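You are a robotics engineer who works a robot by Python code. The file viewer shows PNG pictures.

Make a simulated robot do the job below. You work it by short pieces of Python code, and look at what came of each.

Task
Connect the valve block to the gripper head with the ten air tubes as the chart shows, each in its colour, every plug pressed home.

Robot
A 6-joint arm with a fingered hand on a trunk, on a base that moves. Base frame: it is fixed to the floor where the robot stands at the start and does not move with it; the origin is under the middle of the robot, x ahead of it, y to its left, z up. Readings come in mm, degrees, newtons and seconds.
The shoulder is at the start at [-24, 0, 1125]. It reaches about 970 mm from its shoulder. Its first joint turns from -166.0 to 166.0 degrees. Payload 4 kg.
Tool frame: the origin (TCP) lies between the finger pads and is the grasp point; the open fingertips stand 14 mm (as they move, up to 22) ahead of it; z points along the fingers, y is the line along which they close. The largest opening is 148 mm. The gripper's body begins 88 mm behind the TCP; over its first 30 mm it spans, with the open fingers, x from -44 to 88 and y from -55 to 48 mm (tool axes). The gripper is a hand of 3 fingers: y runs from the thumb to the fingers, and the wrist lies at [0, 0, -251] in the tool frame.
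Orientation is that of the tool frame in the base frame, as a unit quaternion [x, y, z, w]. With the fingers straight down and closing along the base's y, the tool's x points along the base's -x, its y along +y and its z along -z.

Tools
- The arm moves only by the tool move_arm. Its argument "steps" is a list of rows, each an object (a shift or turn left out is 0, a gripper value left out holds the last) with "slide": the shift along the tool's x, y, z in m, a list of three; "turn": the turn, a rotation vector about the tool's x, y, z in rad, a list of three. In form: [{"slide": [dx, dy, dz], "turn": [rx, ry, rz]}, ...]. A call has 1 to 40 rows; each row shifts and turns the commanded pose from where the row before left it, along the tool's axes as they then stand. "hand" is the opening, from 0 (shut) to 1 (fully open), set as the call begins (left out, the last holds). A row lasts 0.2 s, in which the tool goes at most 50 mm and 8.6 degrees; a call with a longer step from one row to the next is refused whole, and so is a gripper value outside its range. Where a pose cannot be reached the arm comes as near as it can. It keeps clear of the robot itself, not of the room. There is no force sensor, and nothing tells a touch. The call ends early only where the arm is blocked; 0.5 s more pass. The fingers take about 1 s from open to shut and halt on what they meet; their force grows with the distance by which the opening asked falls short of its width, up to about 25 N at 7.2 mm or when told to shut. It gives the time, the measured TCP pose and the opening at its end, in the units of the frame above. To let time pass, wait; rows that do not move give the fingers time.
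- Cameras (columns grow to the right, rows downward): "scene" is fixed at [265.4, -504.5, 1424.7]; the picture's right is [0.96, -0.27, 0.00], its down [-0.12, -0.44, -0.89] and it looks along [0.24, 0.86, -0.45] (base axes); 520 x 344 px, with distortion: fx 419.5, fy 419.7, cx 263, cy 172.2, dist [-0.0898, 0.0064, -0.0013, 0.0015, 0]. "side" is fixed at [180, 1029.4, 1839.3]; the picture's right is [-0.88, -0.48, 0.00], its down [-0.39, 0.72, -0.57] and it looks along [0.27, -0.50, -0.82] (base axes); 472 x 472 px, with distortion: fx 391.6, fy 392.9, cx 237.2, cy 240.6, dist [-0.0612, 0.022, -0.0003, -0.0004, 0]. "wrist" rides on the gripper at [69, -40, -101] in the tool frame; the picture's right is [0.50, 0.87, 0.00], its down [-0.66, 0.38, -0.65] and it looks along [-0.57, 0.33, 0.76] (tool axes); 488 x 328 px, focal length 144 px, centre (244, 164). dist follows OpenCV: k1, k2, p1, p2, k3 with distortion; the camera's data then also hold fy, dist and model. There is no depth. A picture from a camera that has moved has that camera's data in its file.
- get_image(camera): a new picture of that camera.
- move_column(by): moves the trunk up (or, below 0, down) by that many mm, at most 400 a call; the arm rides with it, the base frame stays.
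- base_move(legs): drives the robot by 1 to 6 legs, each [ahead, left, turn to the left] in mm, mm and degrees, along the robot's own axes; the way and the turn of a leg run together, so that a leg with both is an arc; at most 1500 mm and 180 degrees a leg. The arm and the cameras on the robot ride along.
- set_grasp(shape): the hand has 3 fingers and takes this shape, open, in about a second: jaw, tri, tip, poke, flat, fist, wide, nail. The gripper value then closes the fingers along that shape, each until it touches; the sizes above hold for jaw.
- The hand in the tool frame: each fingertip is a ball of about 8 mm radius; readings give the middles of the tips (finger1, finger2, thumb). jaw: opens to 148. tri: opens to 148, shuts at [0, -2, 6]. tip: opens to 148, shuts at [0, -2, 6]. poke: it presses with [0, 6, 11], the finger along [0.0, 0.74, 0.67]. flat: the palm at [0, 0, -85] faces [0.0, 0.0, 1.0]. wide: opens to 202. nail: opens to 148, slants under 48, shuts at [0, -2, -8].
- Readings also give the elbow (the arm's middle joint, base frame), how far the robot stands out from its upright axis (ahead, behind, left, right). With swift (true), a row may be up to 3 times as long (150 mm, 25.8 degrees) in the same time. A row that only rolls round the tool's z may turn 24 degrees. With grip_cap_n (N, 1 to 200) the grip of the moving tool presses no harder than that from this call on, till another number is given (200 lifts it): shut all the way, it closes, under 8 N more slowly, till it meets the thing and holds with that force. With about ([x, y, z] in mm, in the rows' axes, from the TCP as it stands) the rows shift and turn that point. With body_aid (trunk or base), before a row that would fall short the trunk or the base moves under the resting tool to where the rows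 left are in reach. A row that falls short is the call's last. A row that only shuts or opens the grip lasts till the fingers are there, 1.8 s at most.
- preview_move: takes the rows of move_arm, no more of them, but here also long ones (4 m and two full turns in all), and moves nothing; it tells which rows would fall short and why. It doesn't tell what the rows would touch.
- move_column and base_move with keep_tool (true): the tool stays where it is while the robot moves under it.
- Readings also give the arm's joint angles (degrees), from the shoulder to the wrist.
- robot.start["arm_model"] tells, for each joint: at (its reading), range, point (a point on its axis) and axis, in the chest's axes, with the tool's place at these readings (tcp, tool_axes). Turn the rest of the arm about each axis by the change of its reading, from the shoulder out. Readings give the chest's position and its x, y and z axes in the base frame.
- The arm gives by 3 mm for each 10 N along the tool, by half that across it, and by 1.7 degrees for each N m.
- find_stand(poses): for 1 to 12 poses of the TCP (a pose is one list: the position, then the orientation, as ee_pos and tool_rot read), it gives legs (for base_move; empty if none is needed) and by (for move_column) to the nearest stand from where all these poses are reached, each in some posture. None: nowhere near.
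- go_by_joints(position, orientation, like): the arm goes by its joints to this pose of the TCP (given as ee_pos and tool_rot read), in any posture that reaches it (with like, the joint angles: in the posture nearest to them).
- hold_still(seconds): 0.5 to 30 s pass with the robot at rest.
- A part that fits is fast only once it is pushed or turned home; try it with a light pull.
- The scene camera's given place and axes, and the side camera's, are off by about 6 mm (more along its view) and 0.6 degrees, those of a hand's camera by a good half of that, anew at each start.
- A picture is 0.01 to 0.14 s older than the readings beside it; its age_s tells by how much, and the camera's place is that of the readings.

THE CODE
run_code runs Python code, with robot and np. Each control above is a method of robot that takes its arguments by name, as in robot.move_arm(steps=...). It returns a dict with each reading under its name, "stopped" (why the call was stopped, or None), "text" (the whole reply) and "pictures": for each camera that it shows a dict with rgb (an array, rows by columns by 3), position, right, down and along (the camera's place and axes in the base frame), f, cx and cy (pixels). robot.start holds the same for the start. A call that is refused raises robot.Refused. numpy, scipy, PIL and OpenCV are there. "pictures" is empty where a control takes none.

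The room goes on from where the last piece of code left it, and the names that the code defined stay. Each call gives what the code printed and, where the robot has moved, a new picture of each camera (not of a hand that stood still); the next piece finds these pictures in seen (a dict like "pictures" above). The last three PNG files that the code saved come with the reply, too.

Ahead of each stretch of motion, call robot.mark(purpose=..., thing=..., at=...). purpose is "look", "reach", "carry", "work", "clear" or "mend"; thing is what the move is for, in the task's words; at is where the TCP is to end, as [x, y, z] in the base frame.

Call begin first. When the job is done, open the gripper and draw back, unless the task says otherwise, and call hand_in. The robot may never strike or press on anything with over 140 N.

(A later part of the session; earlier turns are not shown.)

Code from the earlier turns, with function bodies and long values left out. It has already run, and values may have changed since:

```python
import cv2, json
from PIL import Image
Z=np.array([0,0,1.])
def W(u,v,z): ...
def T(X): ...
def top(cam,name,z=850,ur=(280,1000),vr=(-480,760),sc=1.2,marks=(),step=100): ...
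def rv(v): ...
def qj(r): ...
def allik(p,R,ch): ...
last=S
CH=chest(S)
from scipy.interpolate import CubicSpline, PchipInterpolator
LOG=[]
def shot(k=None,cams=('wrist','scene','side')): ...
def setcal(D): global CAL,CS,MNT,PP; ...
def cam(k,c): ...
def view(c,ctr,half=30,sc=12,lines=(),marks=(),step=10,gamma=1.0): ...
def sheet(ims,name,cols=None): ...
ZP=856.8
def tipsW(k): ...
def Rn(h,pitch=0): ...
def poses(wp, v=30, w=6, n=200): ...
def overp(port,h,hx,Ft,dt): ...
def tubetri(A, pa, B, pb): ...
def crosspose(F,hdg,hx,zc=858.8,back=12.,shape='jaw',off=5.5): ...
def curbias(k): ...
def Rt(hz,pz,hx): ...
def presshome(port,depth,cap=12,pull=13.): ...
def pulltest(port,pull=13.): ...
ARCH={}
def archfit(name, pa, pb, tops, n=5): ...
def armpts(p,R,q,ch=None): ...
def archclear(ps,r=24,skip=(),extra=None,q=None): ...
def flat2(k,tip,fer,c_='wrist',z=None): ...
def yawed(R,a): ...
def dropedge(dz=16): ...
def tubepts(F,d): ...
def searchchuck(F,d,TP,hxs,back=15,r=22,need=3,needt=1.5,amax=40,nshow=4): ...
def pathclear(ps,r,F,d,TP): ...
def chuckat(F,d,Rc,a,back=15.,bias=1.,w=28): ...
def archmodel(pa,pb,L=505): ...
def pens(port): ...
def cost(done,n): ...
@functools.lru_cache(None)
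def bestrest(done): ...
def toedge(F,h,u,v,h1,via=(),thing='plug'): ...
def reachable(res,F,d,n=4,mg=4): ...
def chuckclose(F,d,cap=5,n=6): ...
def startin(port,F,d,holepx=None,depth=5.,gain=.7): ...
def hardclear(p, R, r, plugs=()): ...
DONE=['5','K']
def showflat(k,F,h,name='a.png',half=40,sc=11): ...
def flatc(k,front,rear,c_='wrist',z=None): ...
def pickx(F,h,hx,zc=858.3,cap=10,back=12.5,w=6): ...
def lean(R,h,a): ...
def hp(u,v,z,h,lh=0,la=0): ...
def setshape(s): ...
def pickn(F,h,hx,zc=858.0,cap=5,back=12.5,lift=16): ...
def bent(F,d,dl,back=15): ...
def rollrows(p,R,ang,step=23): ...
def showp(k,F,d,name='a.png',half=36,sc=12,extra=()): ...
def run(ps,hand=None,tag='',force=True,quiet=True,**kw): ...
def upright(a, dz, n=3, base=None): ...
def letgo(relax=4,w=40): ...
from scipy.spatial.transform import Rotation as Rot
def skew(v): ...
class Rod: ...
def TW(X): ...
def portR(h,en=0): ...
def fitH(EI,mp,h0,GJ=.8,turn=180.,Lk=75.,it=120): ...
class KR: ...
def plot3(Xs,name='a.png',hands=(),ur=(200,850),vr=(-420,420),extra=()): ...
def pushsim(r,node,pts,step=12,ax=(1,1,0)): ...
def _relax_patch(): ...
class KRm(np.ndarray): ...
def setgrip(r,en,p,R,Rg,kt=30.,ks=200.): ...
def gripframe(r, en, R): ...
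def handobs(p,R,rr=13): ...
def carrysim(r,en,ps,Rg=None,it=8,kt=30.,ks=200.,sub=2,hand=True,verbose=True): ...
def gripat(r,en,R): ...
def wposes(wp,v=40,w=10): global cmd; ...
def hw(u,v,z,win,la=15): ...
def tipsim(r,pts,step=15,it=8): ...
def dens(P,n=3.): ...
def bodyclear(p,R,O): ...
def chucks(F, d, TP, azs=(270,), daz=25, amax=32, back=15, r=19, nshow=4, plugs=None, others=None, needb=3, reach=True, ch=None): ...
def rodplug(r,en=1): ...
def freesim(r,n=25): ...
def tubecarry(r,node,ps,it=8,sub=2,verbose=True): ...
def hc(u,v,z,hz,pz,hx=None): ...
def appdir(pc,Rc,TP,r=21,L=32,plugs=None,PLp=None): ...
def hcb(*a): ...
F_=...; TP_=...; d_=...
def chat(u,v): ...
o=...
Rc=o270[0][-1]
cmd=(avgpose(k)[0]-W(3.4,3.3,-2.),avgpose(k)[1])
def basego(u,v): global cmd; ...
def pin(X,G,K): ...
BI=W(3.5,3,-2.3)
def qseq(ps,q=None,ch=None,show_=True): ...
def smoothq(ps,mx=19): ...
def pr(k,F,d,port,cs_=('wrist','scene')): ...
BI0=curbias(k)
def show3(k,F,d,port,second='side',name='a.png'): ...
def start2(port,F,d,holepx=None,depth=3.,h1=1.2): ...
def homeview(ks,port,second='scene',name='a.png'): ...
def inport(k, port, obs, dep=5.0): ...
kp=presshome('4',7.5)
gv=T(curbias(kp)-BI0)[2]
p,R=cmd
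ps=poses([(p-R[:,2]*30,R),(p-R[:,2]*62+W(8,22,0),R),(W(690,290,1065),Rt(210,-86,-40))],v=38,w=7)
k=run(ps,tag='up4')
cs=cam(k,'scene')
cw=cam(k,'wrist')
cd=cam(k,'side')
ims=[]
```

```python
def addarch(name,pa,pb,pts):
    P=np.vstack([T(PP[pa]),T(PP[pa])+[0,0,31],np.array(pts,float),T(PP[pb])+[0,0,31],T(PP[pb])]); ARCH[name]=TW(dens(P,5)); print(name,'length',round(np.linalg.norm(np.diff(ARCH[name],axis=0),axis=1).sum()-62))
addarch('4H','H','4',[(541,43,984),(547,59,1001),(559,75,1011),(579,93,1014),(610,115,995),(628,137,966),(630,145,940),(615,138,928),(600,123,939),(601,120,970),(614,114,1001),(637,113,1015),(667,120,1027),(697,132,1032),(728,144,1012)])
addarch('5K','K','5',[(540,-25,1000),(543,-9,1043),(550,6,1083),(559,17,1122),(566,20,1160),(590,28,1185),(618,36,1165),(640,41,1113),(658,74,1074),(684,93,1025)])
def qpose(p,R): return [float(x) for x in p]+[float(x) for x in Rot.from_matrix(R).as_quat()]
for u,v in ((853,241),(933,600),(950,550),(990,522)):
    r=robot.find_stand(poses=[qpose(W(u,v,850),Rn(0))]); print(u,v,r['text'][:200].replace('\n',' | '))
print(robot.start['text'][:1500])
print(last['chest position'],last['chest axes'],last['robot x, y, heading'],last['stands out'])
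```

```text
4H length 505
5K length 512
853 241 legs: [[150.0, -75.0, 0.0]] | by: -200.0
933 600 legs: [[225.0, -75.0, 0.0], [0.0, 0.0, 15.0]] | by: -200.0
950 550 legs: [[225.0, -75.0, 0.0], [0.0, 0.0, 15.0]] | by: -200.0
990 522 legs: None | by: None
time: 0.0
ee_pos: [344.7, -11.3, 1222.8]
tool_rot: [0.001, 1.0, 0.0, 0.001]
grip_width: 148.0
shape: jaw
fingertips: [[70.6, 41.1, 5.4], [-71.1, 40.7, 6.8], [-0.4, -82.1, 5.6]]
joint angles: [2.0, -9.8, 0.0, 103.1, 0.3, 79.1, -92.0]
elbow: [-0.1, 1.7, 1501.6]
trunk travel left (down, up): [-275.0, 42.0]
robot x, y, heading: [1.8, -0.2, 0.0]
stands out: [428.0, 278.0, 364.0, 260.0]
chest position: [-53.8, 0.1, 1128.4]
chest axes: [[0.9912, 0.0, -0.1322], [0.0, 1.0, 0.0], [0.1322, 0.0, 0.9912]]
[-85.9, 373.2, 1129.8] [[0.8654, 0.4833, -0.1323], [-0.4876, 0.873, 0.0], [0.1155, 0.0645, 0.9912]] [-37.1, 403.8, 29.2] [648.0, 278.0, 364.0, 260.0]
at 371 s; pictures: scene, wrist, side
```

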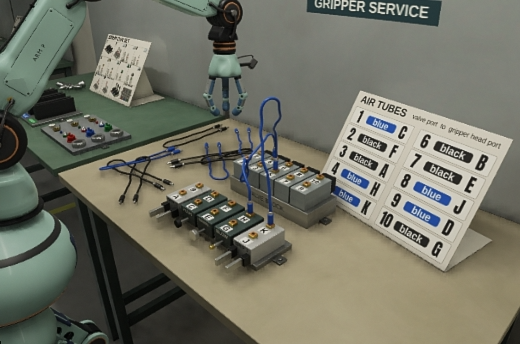

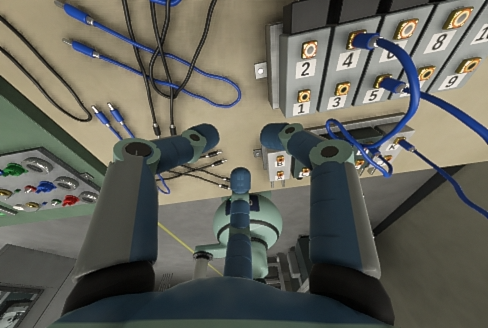

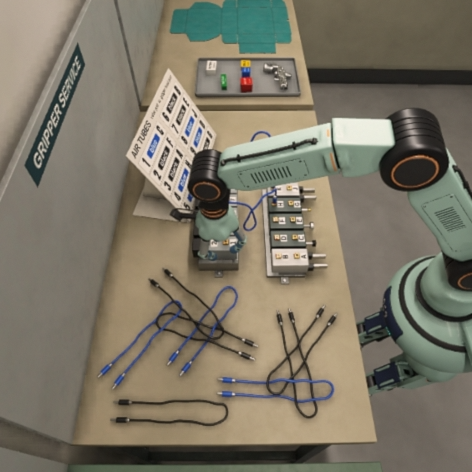

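```python
def flatrod(tipA,kinkpts,tipB,left=True):
    P=np.array([list(tipA)]+[list(p) for p in kinkpts]+[list(tipB)],float); P=np.c_[P,np.full(len(P),854.5)]; r=Rod(mp=.08); t=(P[1]-P[0]); n=np.cross(Z,-t)*(1 if left else -1)
    print('len',round(r.setcurve(P,n/np.linalg.norm(n)))); return r
def allobs(rad=5.): 
    O=T(np.vstack(list(ARCH.values()))); return np.c_[O,np.full(len(O),rad)]
def crosssim(r,way,step=20,it=7):
    # way: (u,v,z,heading) of the plug's middle, held level
    r=r.copy(); r.grip(0,300.); C0,R0,_=r.ends[0]; dd=-R0[:,2]; h0=np.degrees(np.arctan2(dd[1],dd[0])); h0=way[0][3]+(h0-way[0][3]+180)%360-180
    P=np.array([list(C0)+[h0]]+[list(w) for w in way],float); t=np.r_[0,np.cumsum(np.linalg.norm(np.diff(P,axis=0),axis=1))]; Q=PchipInterpolator(t,P)(np.linspace(0,t[-1],int(t[-1]/step)+1)); Xs=[]; mm=0
    for q in list(Q)+[Q[-1]]*2:
        r.ends[0]=(q[:3],rv(Z*np.radians(q[3]-h0))@R0,300.); r.relax(it); Xs.append(r.X()); mm=max(mm,np.linalg.norm(r.M[0][0]))
    print('max moment %.0f'%mm,'kink',Xs[-1][14].round(),'other tip',Xs[-1][-1].round()); return r,Xs
r4=flatrod((872,222),[(800,297),(760,328),(725,365),(697,412),(705,437),(728,440),(757,412),(782,380),(830,335)],(910,258)); r4.obs=allobs(); r4.relax(10)
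way=[(845,250,900,-48),(790,300,1030,-70),(690,345,1130,-105),(540,350,1130,-145),(400,347,1030,-172),(300,345,900,-180),(265,345,856,-180)]
r5,Xs=crosssim(r4,way)
ii=np.linspace(0,len(Xs)-1,6).astype(int)
import functools
def plotL(Xs,**kw): 
    return plot3(Xs,ur=(200,1000),vr=(-120,700),**kw)
plotL([Xs[i] for i in ii]);
```

```text
len 567
max moment 17 kink [504. 442. 854.] other tip [748. 289. 854.]
at 371 s; pictures: a.png
```

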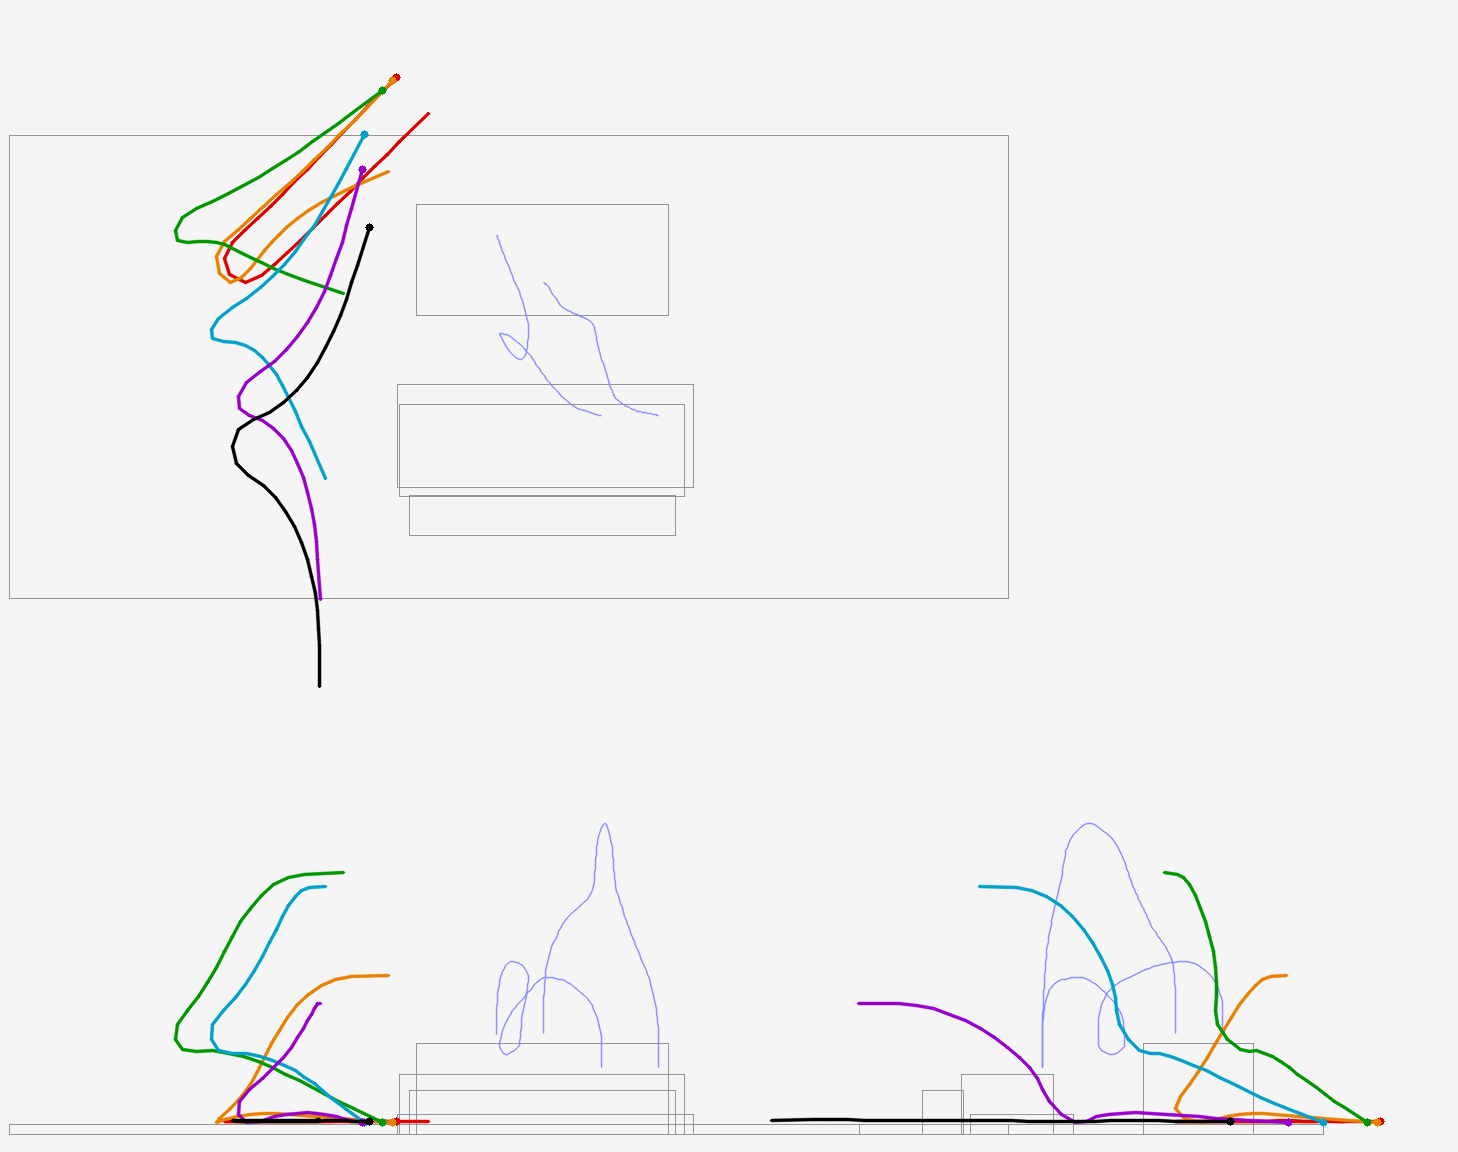

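```python
def release(r,n=25):
    r=r.copy(); r.ends={}
    for _ in range(n): r.relax(8)
    X=r.X(); dd=-r.R[0][:,2]; print('  released: plug mid',(X[0]-26*dd).round(),'hdg %.0f pitch %.0f'%(np.degrees(np.arctan2(dd[1],dd[0]))%360,np.degrees(np.arcsin(dd[2]))),'kink',X[14].round(),'other',X[-1].round(),'step %.2f'%r.step); return r
outs=[]
wayB=[(845,250,900,-48),(790,300,1060,-70),(690,350,1230,-100),(570,380,1290,-140),(450,370,1200,-170),(330,350,980,-180),(285,345,890,-180),(265,345,856,-180)]
wayC=[(845,250,890,-48),(760,285,930,-75),(620,310,930,-105),(480,340,920,-140),(350,380,900,-165),(265,400,856,-175)]
for mu in (.5,.9):
    r4.mu=mu
    for w_ in (way,wayB,wayC):
        r5,Xs=crosssim(r4,w_); outs.append(release(r5))
plotL([o.X() for o in outs]);
```

```text
max moment 17 kink [500. 448. 855.] other tip [739. 288. 854.]
  released: plug mid [288. 315. 815.] hdg 209 pitch -31 kink [492. 468. 857.] other [714. 282. 854.] step 0.01
max moment 19 kink [427. 524. 855.] other tip [691. 406. 854.]
  released: plug mid [303. 307. 813.] hdg 235 pitch -33 kink [424. 531. 859.] other [684. 402. 854.] step 0.01
max moment 8 kink [506. 498. 854.] other tip [732. 319. 854.]
  released: plug mid [287. 376. 815.] hdg 206 pitch -31 kink [500. 517. 857.] other [707. 316. 854.] step 0.01
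max moment 18 kink [512. 425. 854.] other tip [765. 290. 854.]
  released: plug mid [283. 325. 815.] hdg 198 pitch -31 kink [512. 438. 856.] other [756. 288. 854.] step 0.00
max moment 19 kink [431. 515. 858.] other tip [699. 411. 854.]
  released: plug mid [302. 304. 813.] hdg 234 pitch -33 kink [430. 523. 859.] other [694. 408. 854.] step 0.00
max moment 11 kink [517. 472. 854.] other tip [758. 315. 854.]
  released: plug mid [281. 387. 815.] hdg 194 pitch -31 kink [518. 483. 856.] other [749. 315. 854.] step 0.01
at 371 s; pictures: a.png
```

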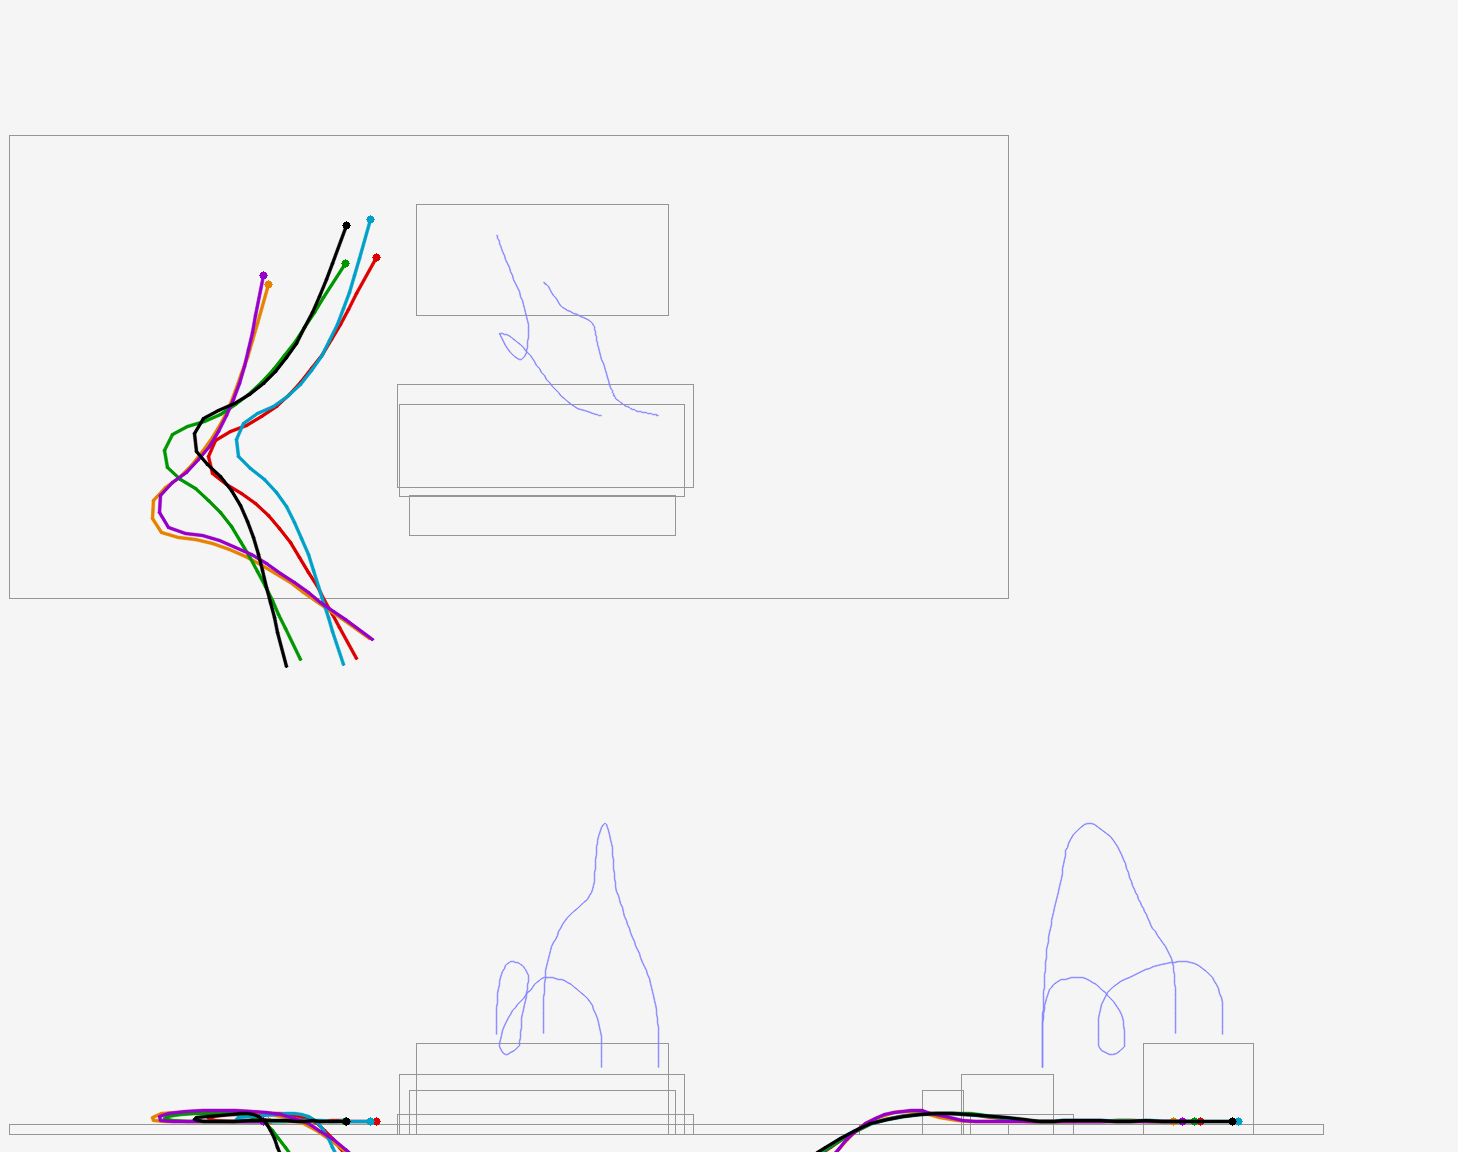

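```python
r4.mu=.7
wayC=[(845,250,890,-48),(760,280,950,-75),(620,300,960,-105),(480,320,940,-140),(350,350,900,-165),(262,362,856,-175)]
r5,Xs=crosssim(r4,wayC); r6=release(r5)
F_,d_,TP_=rodplug(r6,0); o=chucks(F_,d_,TP_,r=19,reach=False,nshow=1,amax=36); Rc=o[0][-1]
def portpose(port,win,obl=25,h=13,back=16):
    dt_=np.array([0,-np.sin(np.radians(obl)),np.cos(np.radians(obl))]); Ft_=6*Z+back*dt_+[0,1.3,0]; p,R=overp(port,h,win+90,Ft_,dt_); return (p+BI,R),Ft_,dt_
def seat(r,en,port,n=14):
    r=r.copy(); C,Re,_=r.ends[en]; Rp=r.R[-1 if en else 0]; z=Rp[:,2]; zt=-Z if en else Z; c=np.cross(z,zt); m=np.linalg.norm(c); r.ends[en]=(T(PP[port])+[0,0,14],rv(c/max(m,1e-9)*np.arctan2(m,z@zt))@Rp,5000.); r.hand=None
    print('curl heading %.0f'%np.degrees(np.arctan2(r.ends[en][1][1,0],r.ends[en][1][0,0])))
    return freesim(r,n)
outs=[]
for win,via in ((80,[hc(275,355,890,195,-52,105),hc(350,280,965,230,-56,135),hc(450,190,985,262,-66,160),hc(520,110,985,265,-88,168)]),(120,[hc(275,355,890,195,-52,105),hc(330,260,965,235,-56,140),hc(400,140,985,280,-62,185),hc(500,80,985,305,-85,208)])):
    g,_,_=portpose('F',win); ps=wposes([(gripat(r6,0,Rc),Rc)]+via+[g],v=36,w=8); r7,Xs,lg_=carrysim(r6,0,ps); print(archclear(ps[-6:],13)); r8=seat(r7,0,'F'); outs+=[Xs[len(Xs)//2],r8.X()]
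plotL(outs);
```

```text
max moment 10 kink [505. 456. 854.] other tip [751. 308. 854.]
  released: plug mid [283. 341. 814.] hdg 203 pitch -32 kink [503. 472. 857.] other [737. 305. 854.] step 0.01
obl hz pz hx | hard tube body arch | az  q
Traceback (most recent call last):
  File "code243", line 4, in <module>
    F_,d_,TP_=rodplug(r6,0); o=chucks(F_,d_,TP_,r=19,reach=False,nshow=1,amax=36); Rc=o[0][-1]
                                                                                      ~^^^
IndexError: list index out of range
at 371 s; pictures: none, as the robot has not moved
```

```python
o=chucks(F_,d_,TP_,r=18,reach=False,nshow=2,amax=44); Rc=o[0][-1]
def portpose(port,win,obl=25,h=13,back=16):
    dt_=np.array([0,-np.sin(np.radians(obl)),np.cos(np.radians(obl))]); Ft_=6*Z+back*dt_+[0,1.3,0]; p,R=overp(port,h,win+90,Ft_,dt_); return (p+BI,R),Ft_,dt_
def seat(r,en,port,n=14):
    r=r.copy(); C,Re,_=r.ends[en]; Rp=r.R[-1 if en else 0]; z=Rp[:,2]; zt=-Z if en else Z; c=np.cross(z,zt); m=np.linalg.norm(c); r.ends[en]=(T(PP[port])+[0,0,14],rv(c/max(m,1e-9)*np.arctan2(m,z@zt))@Rp,5000.); r.hand=None
    print('curl heading %.0f'%np.degrees(np.arctan2(r.ends[en][1][1,0],r.ends[en][1][0,0])))
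    return freesim(r,n)
outs=[]
for win,via in ((80,[hc(275,340,890,203,-52,113),hc(350,280,965,235,-56,140),hc(450,190,985,262,-66,160),hc(520,110,985,265,-88,168)]),(120,[hc(275,340,890,203,-52,113),hc(330,260,965,235,-56,140),hc(400,140,985,280,-62,185),hc(500,80,985,305,-85,208)])):
    g,_,_=portpose('F',win); ps=wposes([(gripat(r6,0,Rc),Rc)]+via+[g],v=36,w=8); r7,Xs,lg_=carrysim(r6,0,ps); print(archclear(ps[-6:],13)); r8=seat(r7,0,'F'); outs+=[Xs[len(Xs)//2],r8.X()]
plotL(outs);
```

```text
obl hz pz hx | hard tube body arch | az  q
[ 40 245 -61  92   7   8  33 335 269] [0.]
[ 40 251 -52  93   7   6  32 339 281] [0.]
obl [24 24 24 23 22 23 25 26 28 28 29 30 30 30 31 31 31 32 32 31 31 31]
az  [262 262 263 264 267 272 278 279 279 277 275 272 269 265 261 259 257 257 258 259 260 261]
spin [ 0  0  1  1  1  1  1  1  1  1  0  0 -1 -1 -1 -1 -1 -2 -2 -2 -2 -2]
[31, 14, 1, -10, -10, -10]
curl heading 26
free: tip [720. 302. 853.] hdg 17 pitch -32 kink [ 503.  294. 1042.] step 0.14
obl [24 24 24 23 22 23 25 27 28 29 29 30 30 31 31 32 32 32 32 32 32 31 30 28 26]
az  [262 262 263 264 267 272 277 278 278 278 280 283 285 288 290 292 293 294 294 294 293 294 296 299 303]
spin [0 0 1 1 1 1 2 1 1 1 1 1 1 1 1 1 1 0 0 0 0 0 0 0 0]
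[22, 3, -11, -39, -39, -30]
curl heading 70
free: tip [706. 302. 853.] hdg 17 pitch -29 kink [ 486.  290. 1036.] step 0.04
at 371 s; pictures: a.png
```

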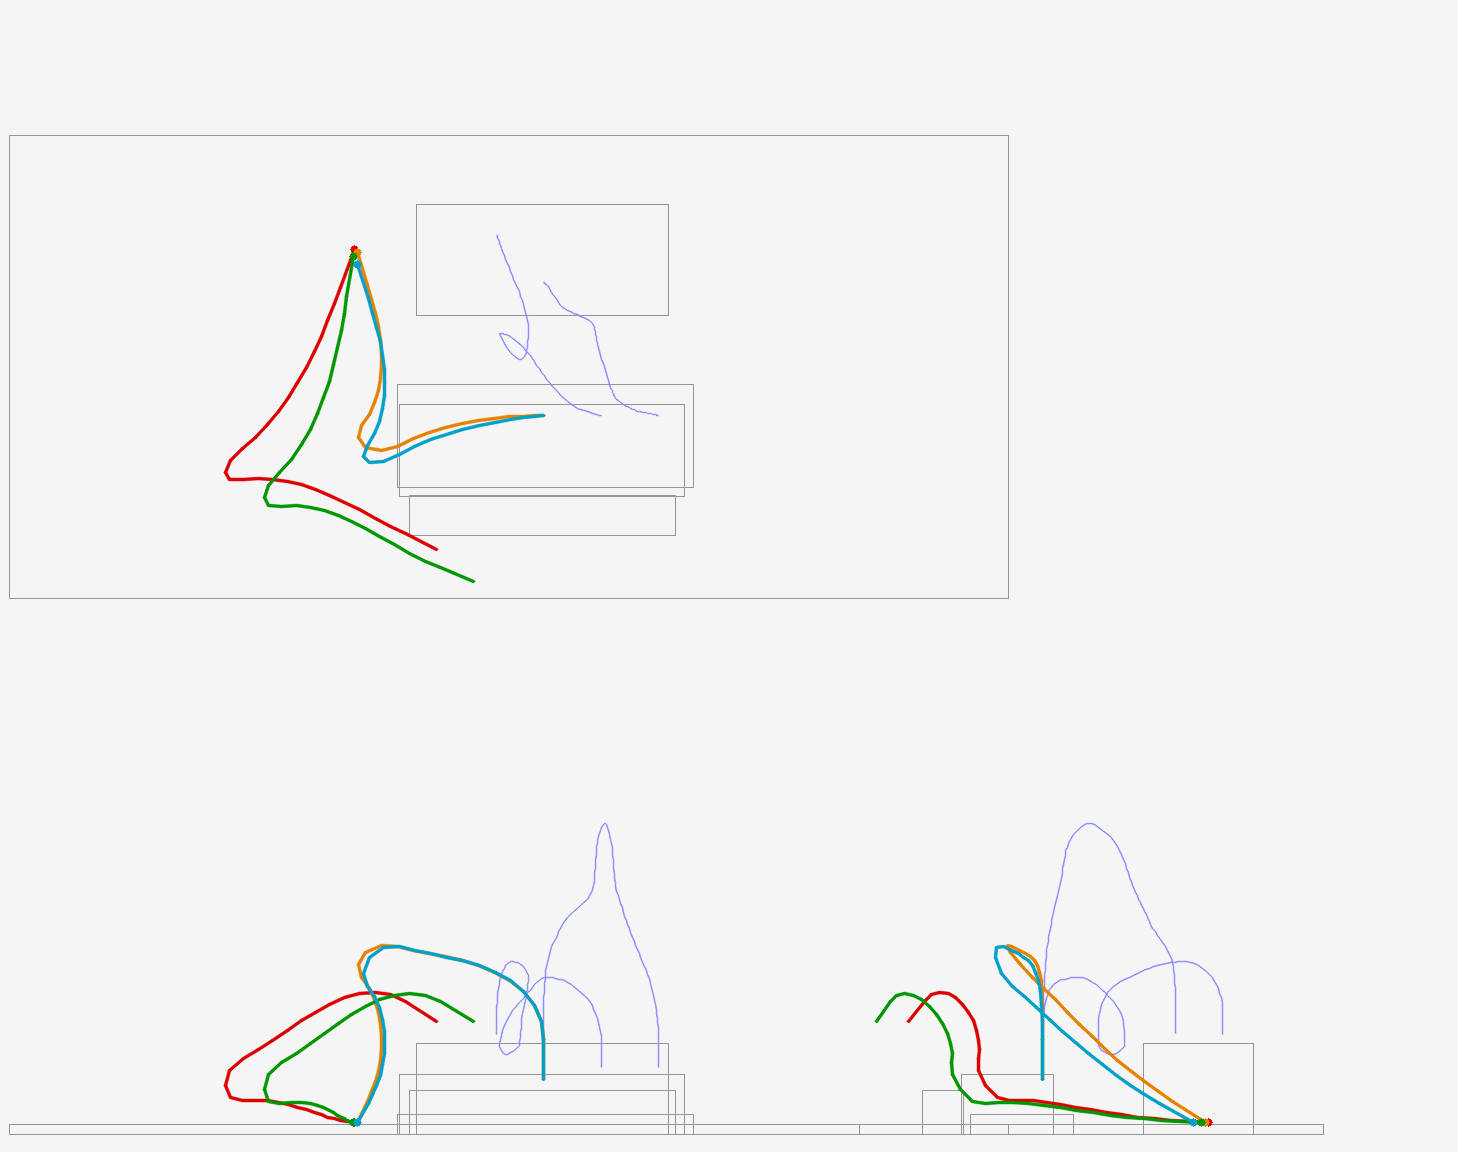

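```python
import time, inspect
print(len(LOG), T(last['ee_pos']) if 'ee_pos' in last else last.keys())
```

```text
172 [ 694.17  293.77 1063.6 ]
at 371 s; pictures: none, as the robot has not moved
```

```python
k=shot()
a=top(cam(k,'side'),None,z=855,ur=(320,1020),vr=(-120,720),sc=1.15,marks=[(872,222),(910,258)])
b=top(cam(k,'scene'),None,z=855,ur=(320,1020),vr=(-120,720),sc=1.15,marks=[(872,222),(910,258)])
sheet([a,b],'a.png',2)
cw=cam(k,'wrist'); Image.fromarray(cv2.resize((255*(cw.rgb/255.)**.7).astype(np.uint8),None,fx=3,fy=3,interpolation=cv2.INTER_CUBIC)).save('b.png')
cs=cam(k,'scene'); Image.fromarray(cv2.resize(cs.rgb,None,fx=3,fy=3,interpolation=cv2.INTER_CUBIC)).save('c.png')
print(wayC, BI, T(BI), last['robot x, y, heading'])
```

```text
[(845, 250, 890, -48), (760, 280, 950, -75), (620, 300, 960, -105), (480, 320, 940, -140), (350, 350, 900, -165), (262, 362, 856, -175)] [ 1.58  4.33 -2.3 ] [ 3.5  3.  -2.3] [-37.1, 403.8, 29.2]
at 371 s; pictures: a.png, b.png, c.png
```

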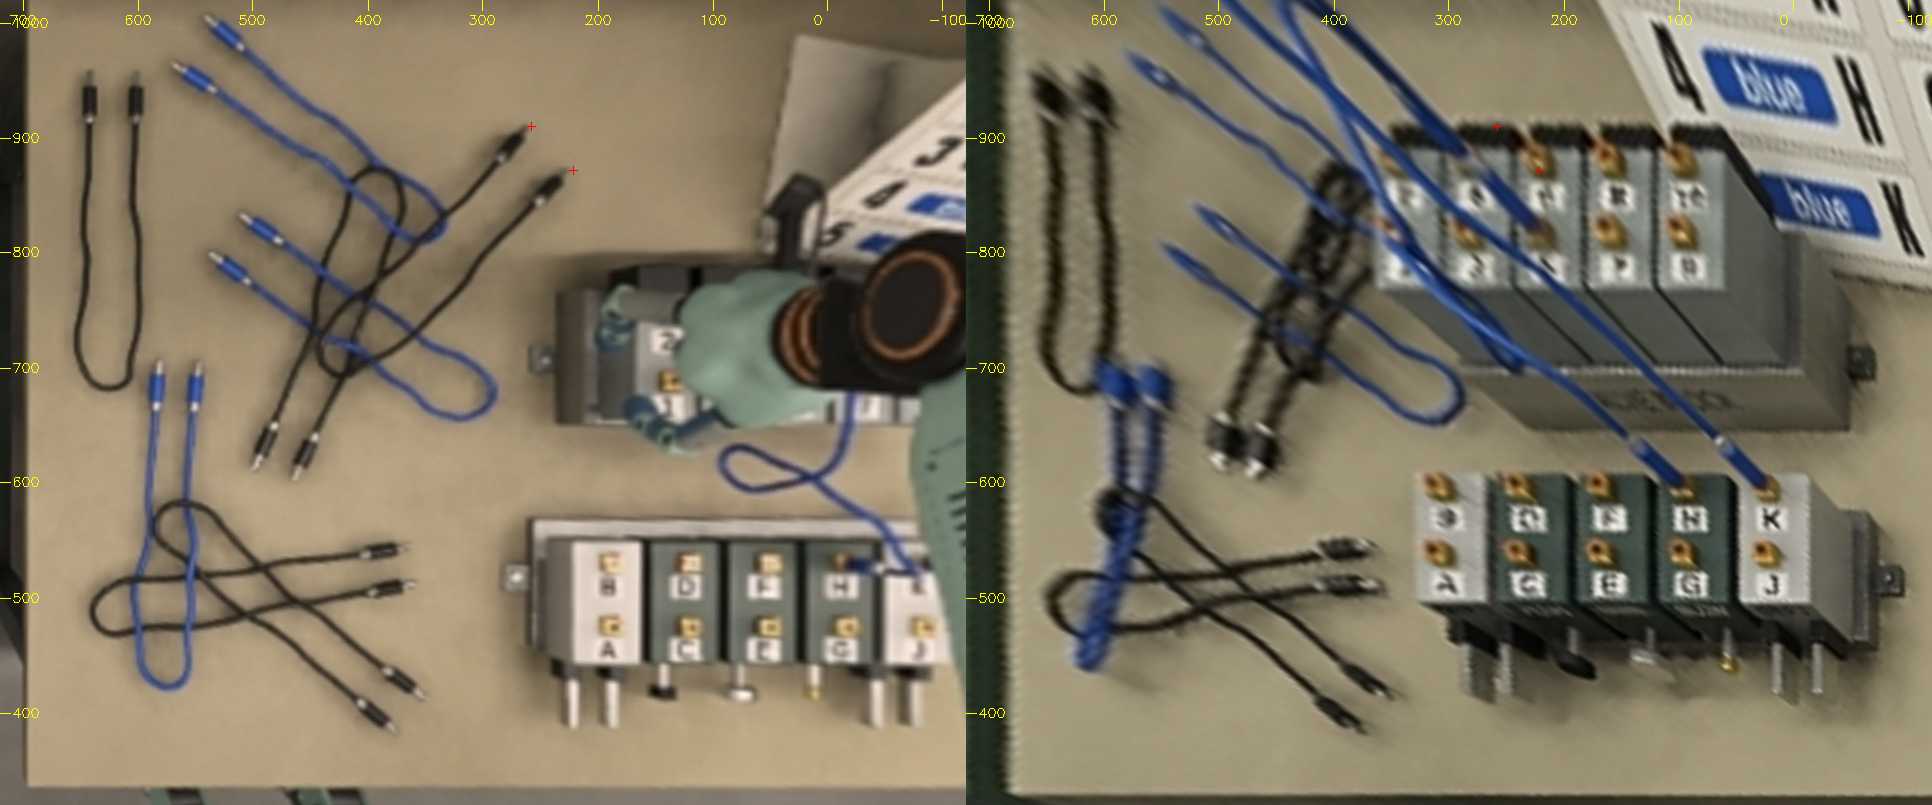

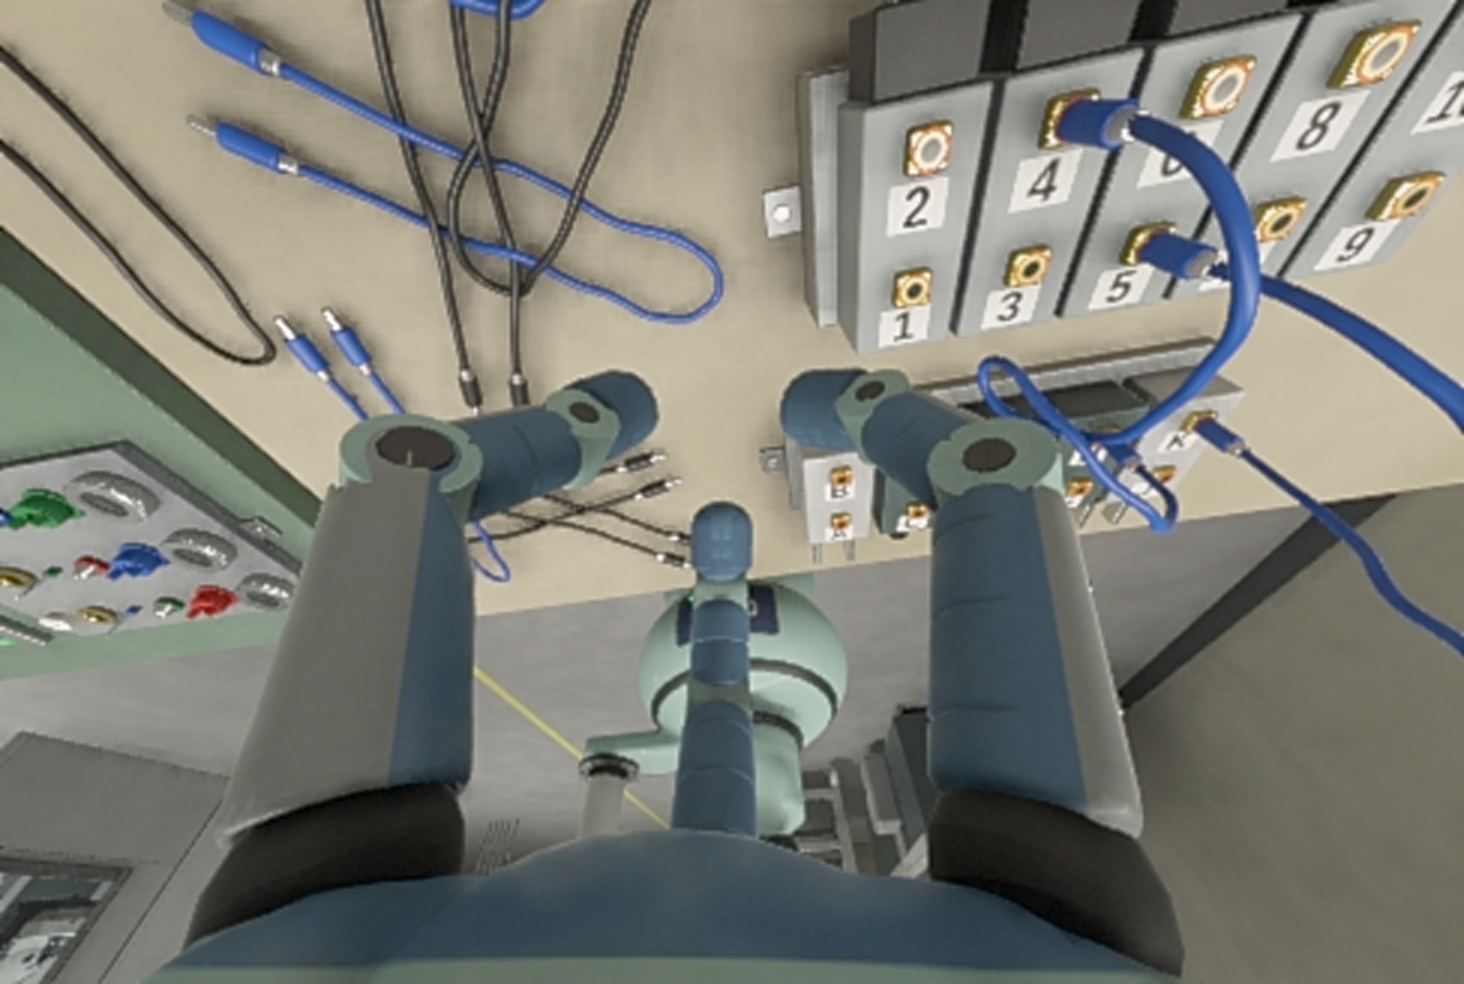

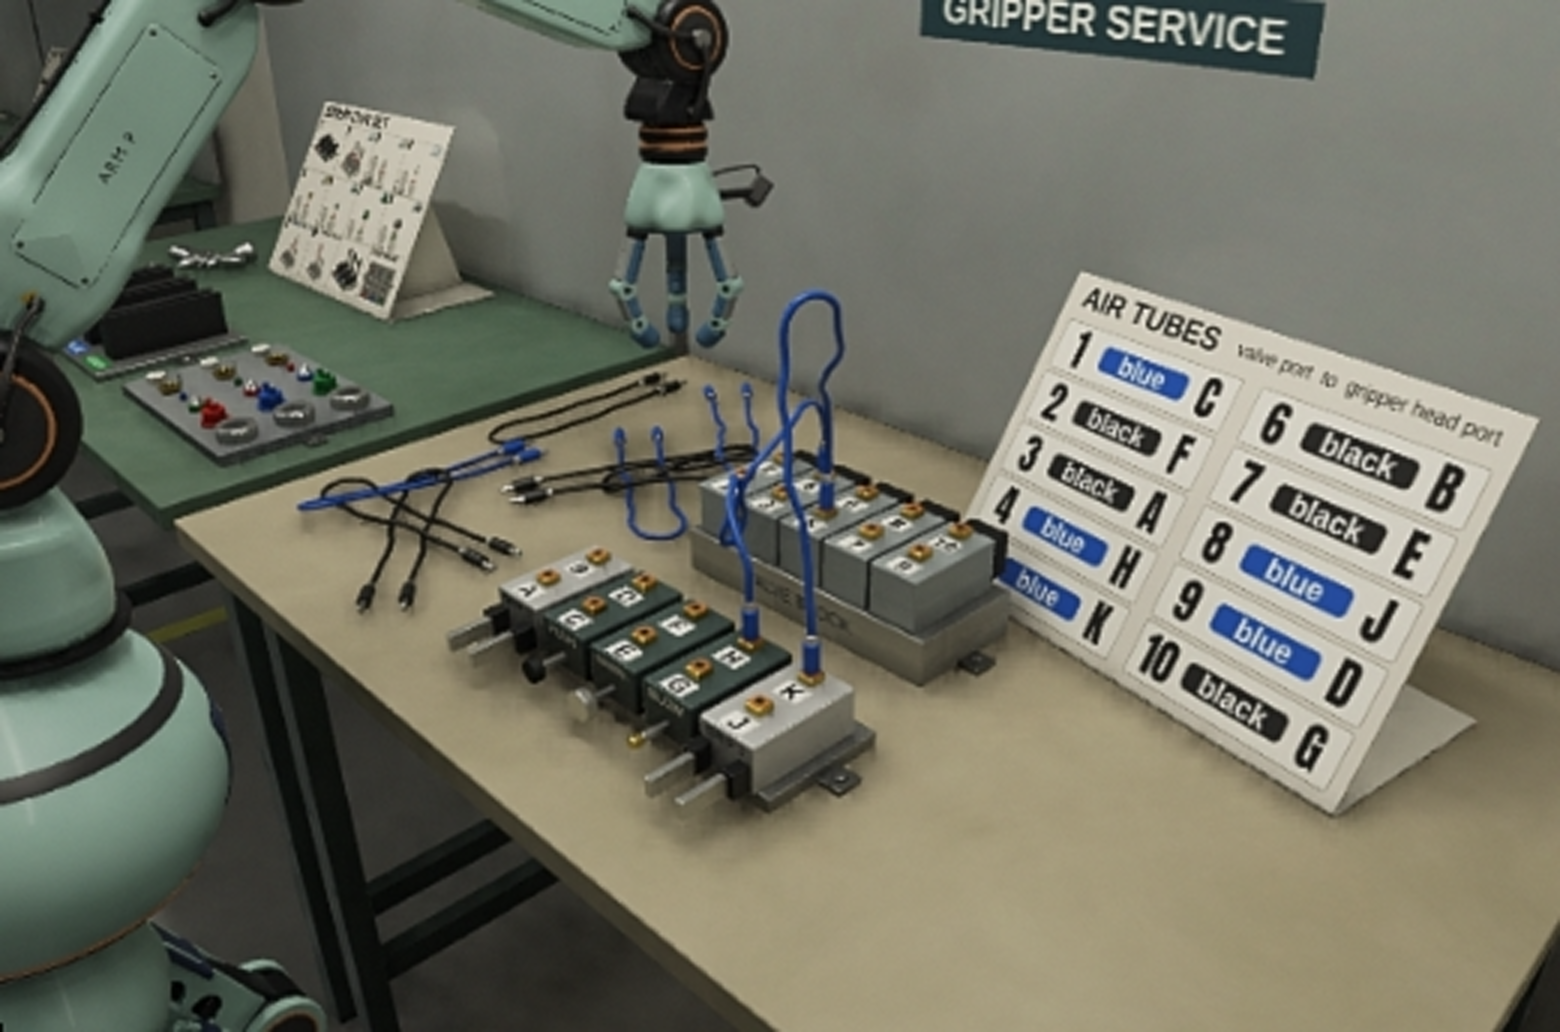

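```python
cw=cam(k,'wrist')
sheet([view(cw,(170,52),52,9,gamma=.55,step=10),view(cam(k,'side'),cam(k,'side').proj(W(790,370,855)),47,10,gamma=.6)],'a.png',2)
print(qj(last), CH)
F4=W(862,232,ZP)
for uv in [(165,370),(168,330),(168,290),(168,260)]:
    for hx in (195,135,255,15,75):
        g=crosspose(F4,-45,hx,854.5,back=12.5,shape='nail')
        qs=allik(g[0],g[1],chat(*uv))
        print(uv,hx,[q.round().astype(int).tolist() for q in qs][:2])
```

```text
[  6.8  26.7  78.7  -1.7  70.  123.7] (array([ -85.9,  373.2, 1129.8]), array([[ 0.87, -0.49,  0.12],
       [ 0.48,  0.87,  0.06],
       [-0.13,  0.  ,  0.99]]))
(165, 370) 195 [[11, 74, 22, 1, 77, -116], [11, 74, 22, -179, -77, 64]]
(165, 370) 135 []
(165, 370) 255 []
(165, 370) 15 []
(165, 370) 75 [[11, 74, 22, 1, 77, 4], [11, 74, 22, -179, -77, -176]]
(168, 330) 195 [[7, 69, 33, 1, 71, -113], [7, 69, 33, -179, -71, 67]]
(168, 330) 135 [[7, 72, 26, 1, 75, -52], [7, 72, 26, -179, -75, 128]]
(168, 330) 255 [[7, 72, 26, 1, 75, -172], [7, 72, 26, -179, -75, 8]]
(168, 330) 15 [[7, 72, 26, 1, 74, 68], [7, 72, 26, -179, -75, -112]]
(168, 330) 75 [[7, 69, 33, 1, 71, 7], [7, 69, 33, -179, -71, -173]]
(168, 290) 195 [[4, 67, 36, 1, 69, -110], [4, 67, 36, -179, -69, 70]]
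(168, 290) 135 [[4, 70, 30, 0, 72, -49], [4, 70, 30, -180, -72, 131]]
(168, 290) 255 [[4, 70, 30, 0, 72, -169], [4, 70, 30, -180, -72, 11]]
(168, 290) 15 [[4, 70, 30, 0, 72, 71], [4, 70, 30, -180, -72, -109]]
(168, 290) 75 [[4, 67, 36, 1, 69, 10], [4, 67, 36, -179, -69, -170]]
(168, 260) 195 [[2, 67, 37, 0, 68, -107], [2, 67, 37, -180, -68, 73]]
(168, 260) 135 [[1, 70, 31, 0, 72, -46], [1, 70, 31, -180, -72, 134]]
(168, 260) 255 [[1, 70, 31, 0, 72, -166], [1, 70, 31, -180, -72, 14]]
(168, 260) 15 [[1, 70, 31, 0, 72, 74], [1, 70, 31, -180, -72, -106]]
(168, 260) 75 [[2, 67, 37, 0, 68, 13], [2, 67, 37, -180, -68, -167]]
at 371 s; pictures: a.png
```

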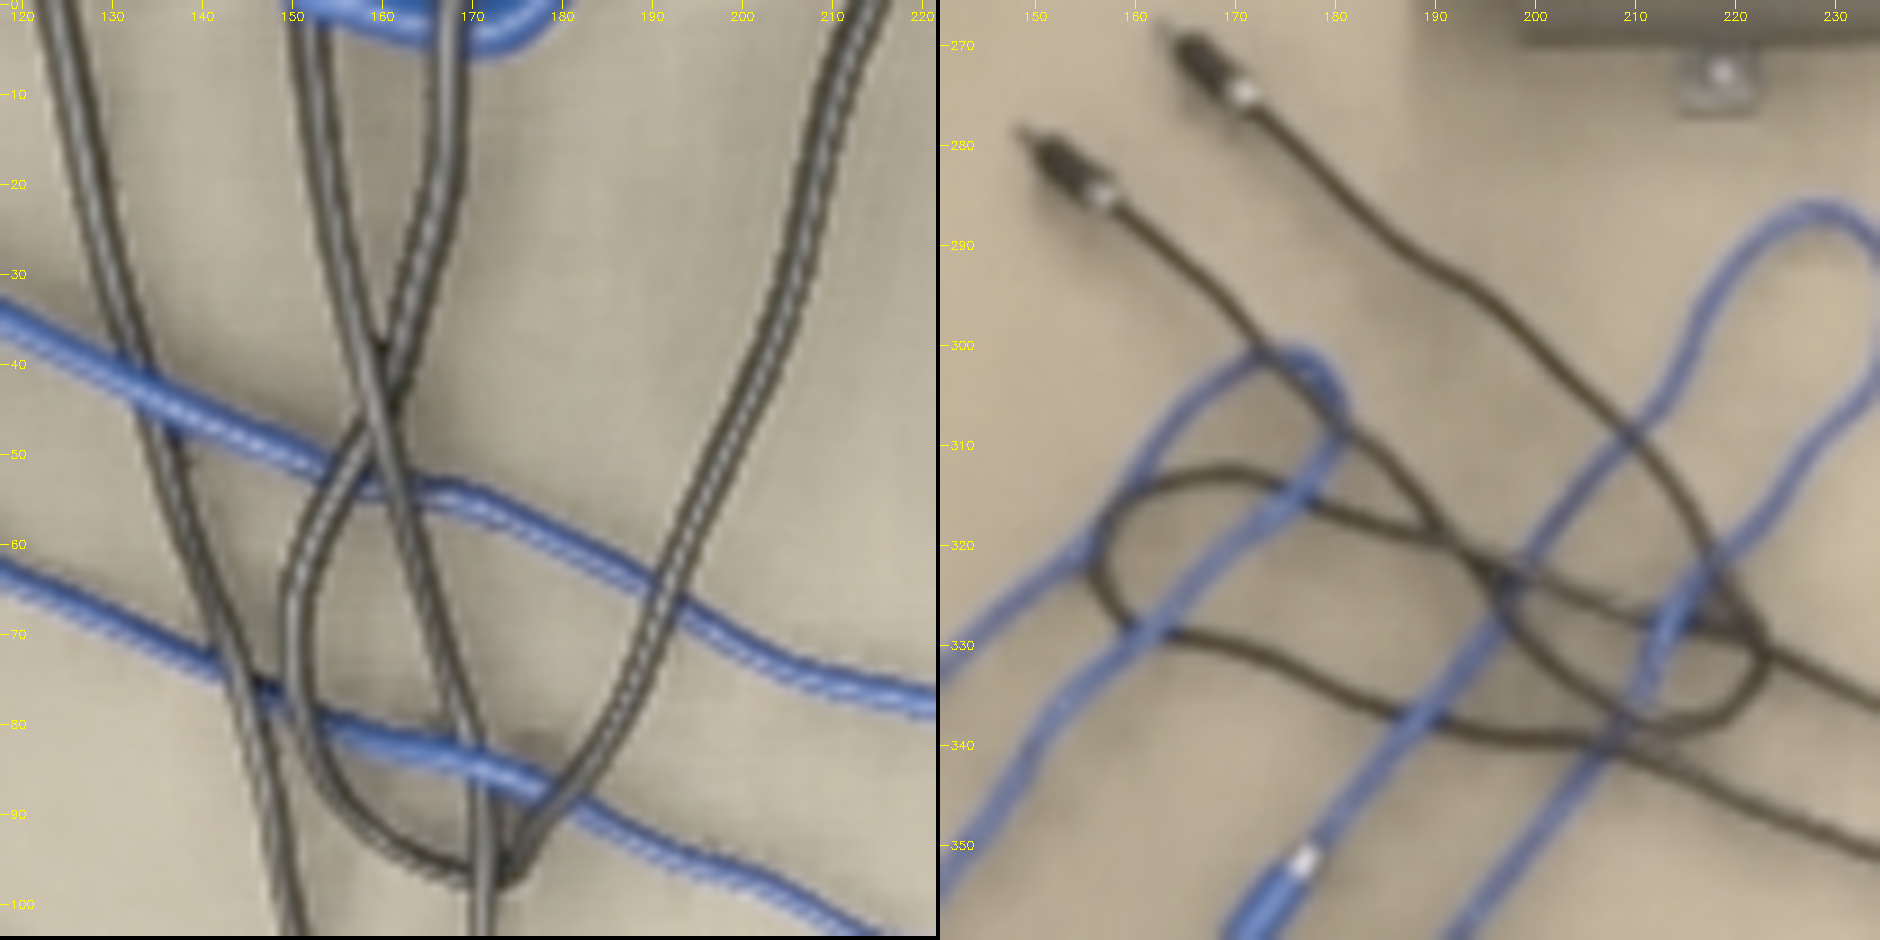

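```python
def kinktrack(way):
    r,Xs=crosssim(r4,way); print([tuple(X[14].round().astype(int).tolist()) for X in Xs[::3]]); print([tuple(X[-1][:2].round().astype(int).tolist()) for X in Xs[::3]]); return r,Xs
t0=time.time()
rA,XA=kinktrack(wayC)
wayD=[(848,225,885,-52),(835,200,960,-62),(750,262,1005,-90),(620,290,990,-125),(480,315,945,-155),(350,348,900,-170),(262,362,856,-175)]
rD,XD=kinktrack(wayD)
print(time.time()-t0)
leg3=np.array([[605,458,853],[700,413,853],[770,388,853],[860,368,853],[875,390,853],[850,415,853],[720,448,853],[612,493,853]],float)
sheet([plotL([XA[i] for i in np.linspace(0,len(XA)-1,5).astype(int)]+[leg3],name=None)[:720,:740],plotL([XD[i] for i in (0,5,10,17,-1)]+[leg3],name=None)[:720,:740]],'a.png',2)
```

```text
max moment 10 kink [505. 456. 854.] other tip [751. 308. 854.]
[(695, 445, 854), (697, 459, 853), (697, 486, 852), (700, 505, 852), (705, 518, 852), (707, 520, 856), (691, 511, 857), (671, 495, 857), (648, 475, 857), (615, 461, 856), (570, 458, 855), (522, 457, 854), (505, 456, 854)]
[(914, 260), (911, 263), (897, 274), (887, 282), (881, 286), (879, 286), (879, 287), (879, 289), (875, 294), (855, 300), (813, 304), (767, 307), (751, 308)]
max moment 12 kink [509. 448. 854.] other tip [746. 285. 854.]
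[(695, 445, 854), (682, 413, 855), (663, 366, 864), (685, 420, 864), (692, 443, 855), (694, 450, 855), (699, 457, 858), (704, 460, 862), (702, 458, 864), (678, 443, 860), (638, 438, 858), (592, 442, 856), (543, 446, 855), (509, 447, 854)]
[(914, 260), (917, 258), (924, 262), (924, 261), (921, 262), (918, 264), (918, 264), (917, 264), (916, 264), (908, 268), (875, 273), (828, 278), (779, 282), (747, 285)]
1.880737543106079
at 371 s; pictures: a.png
```

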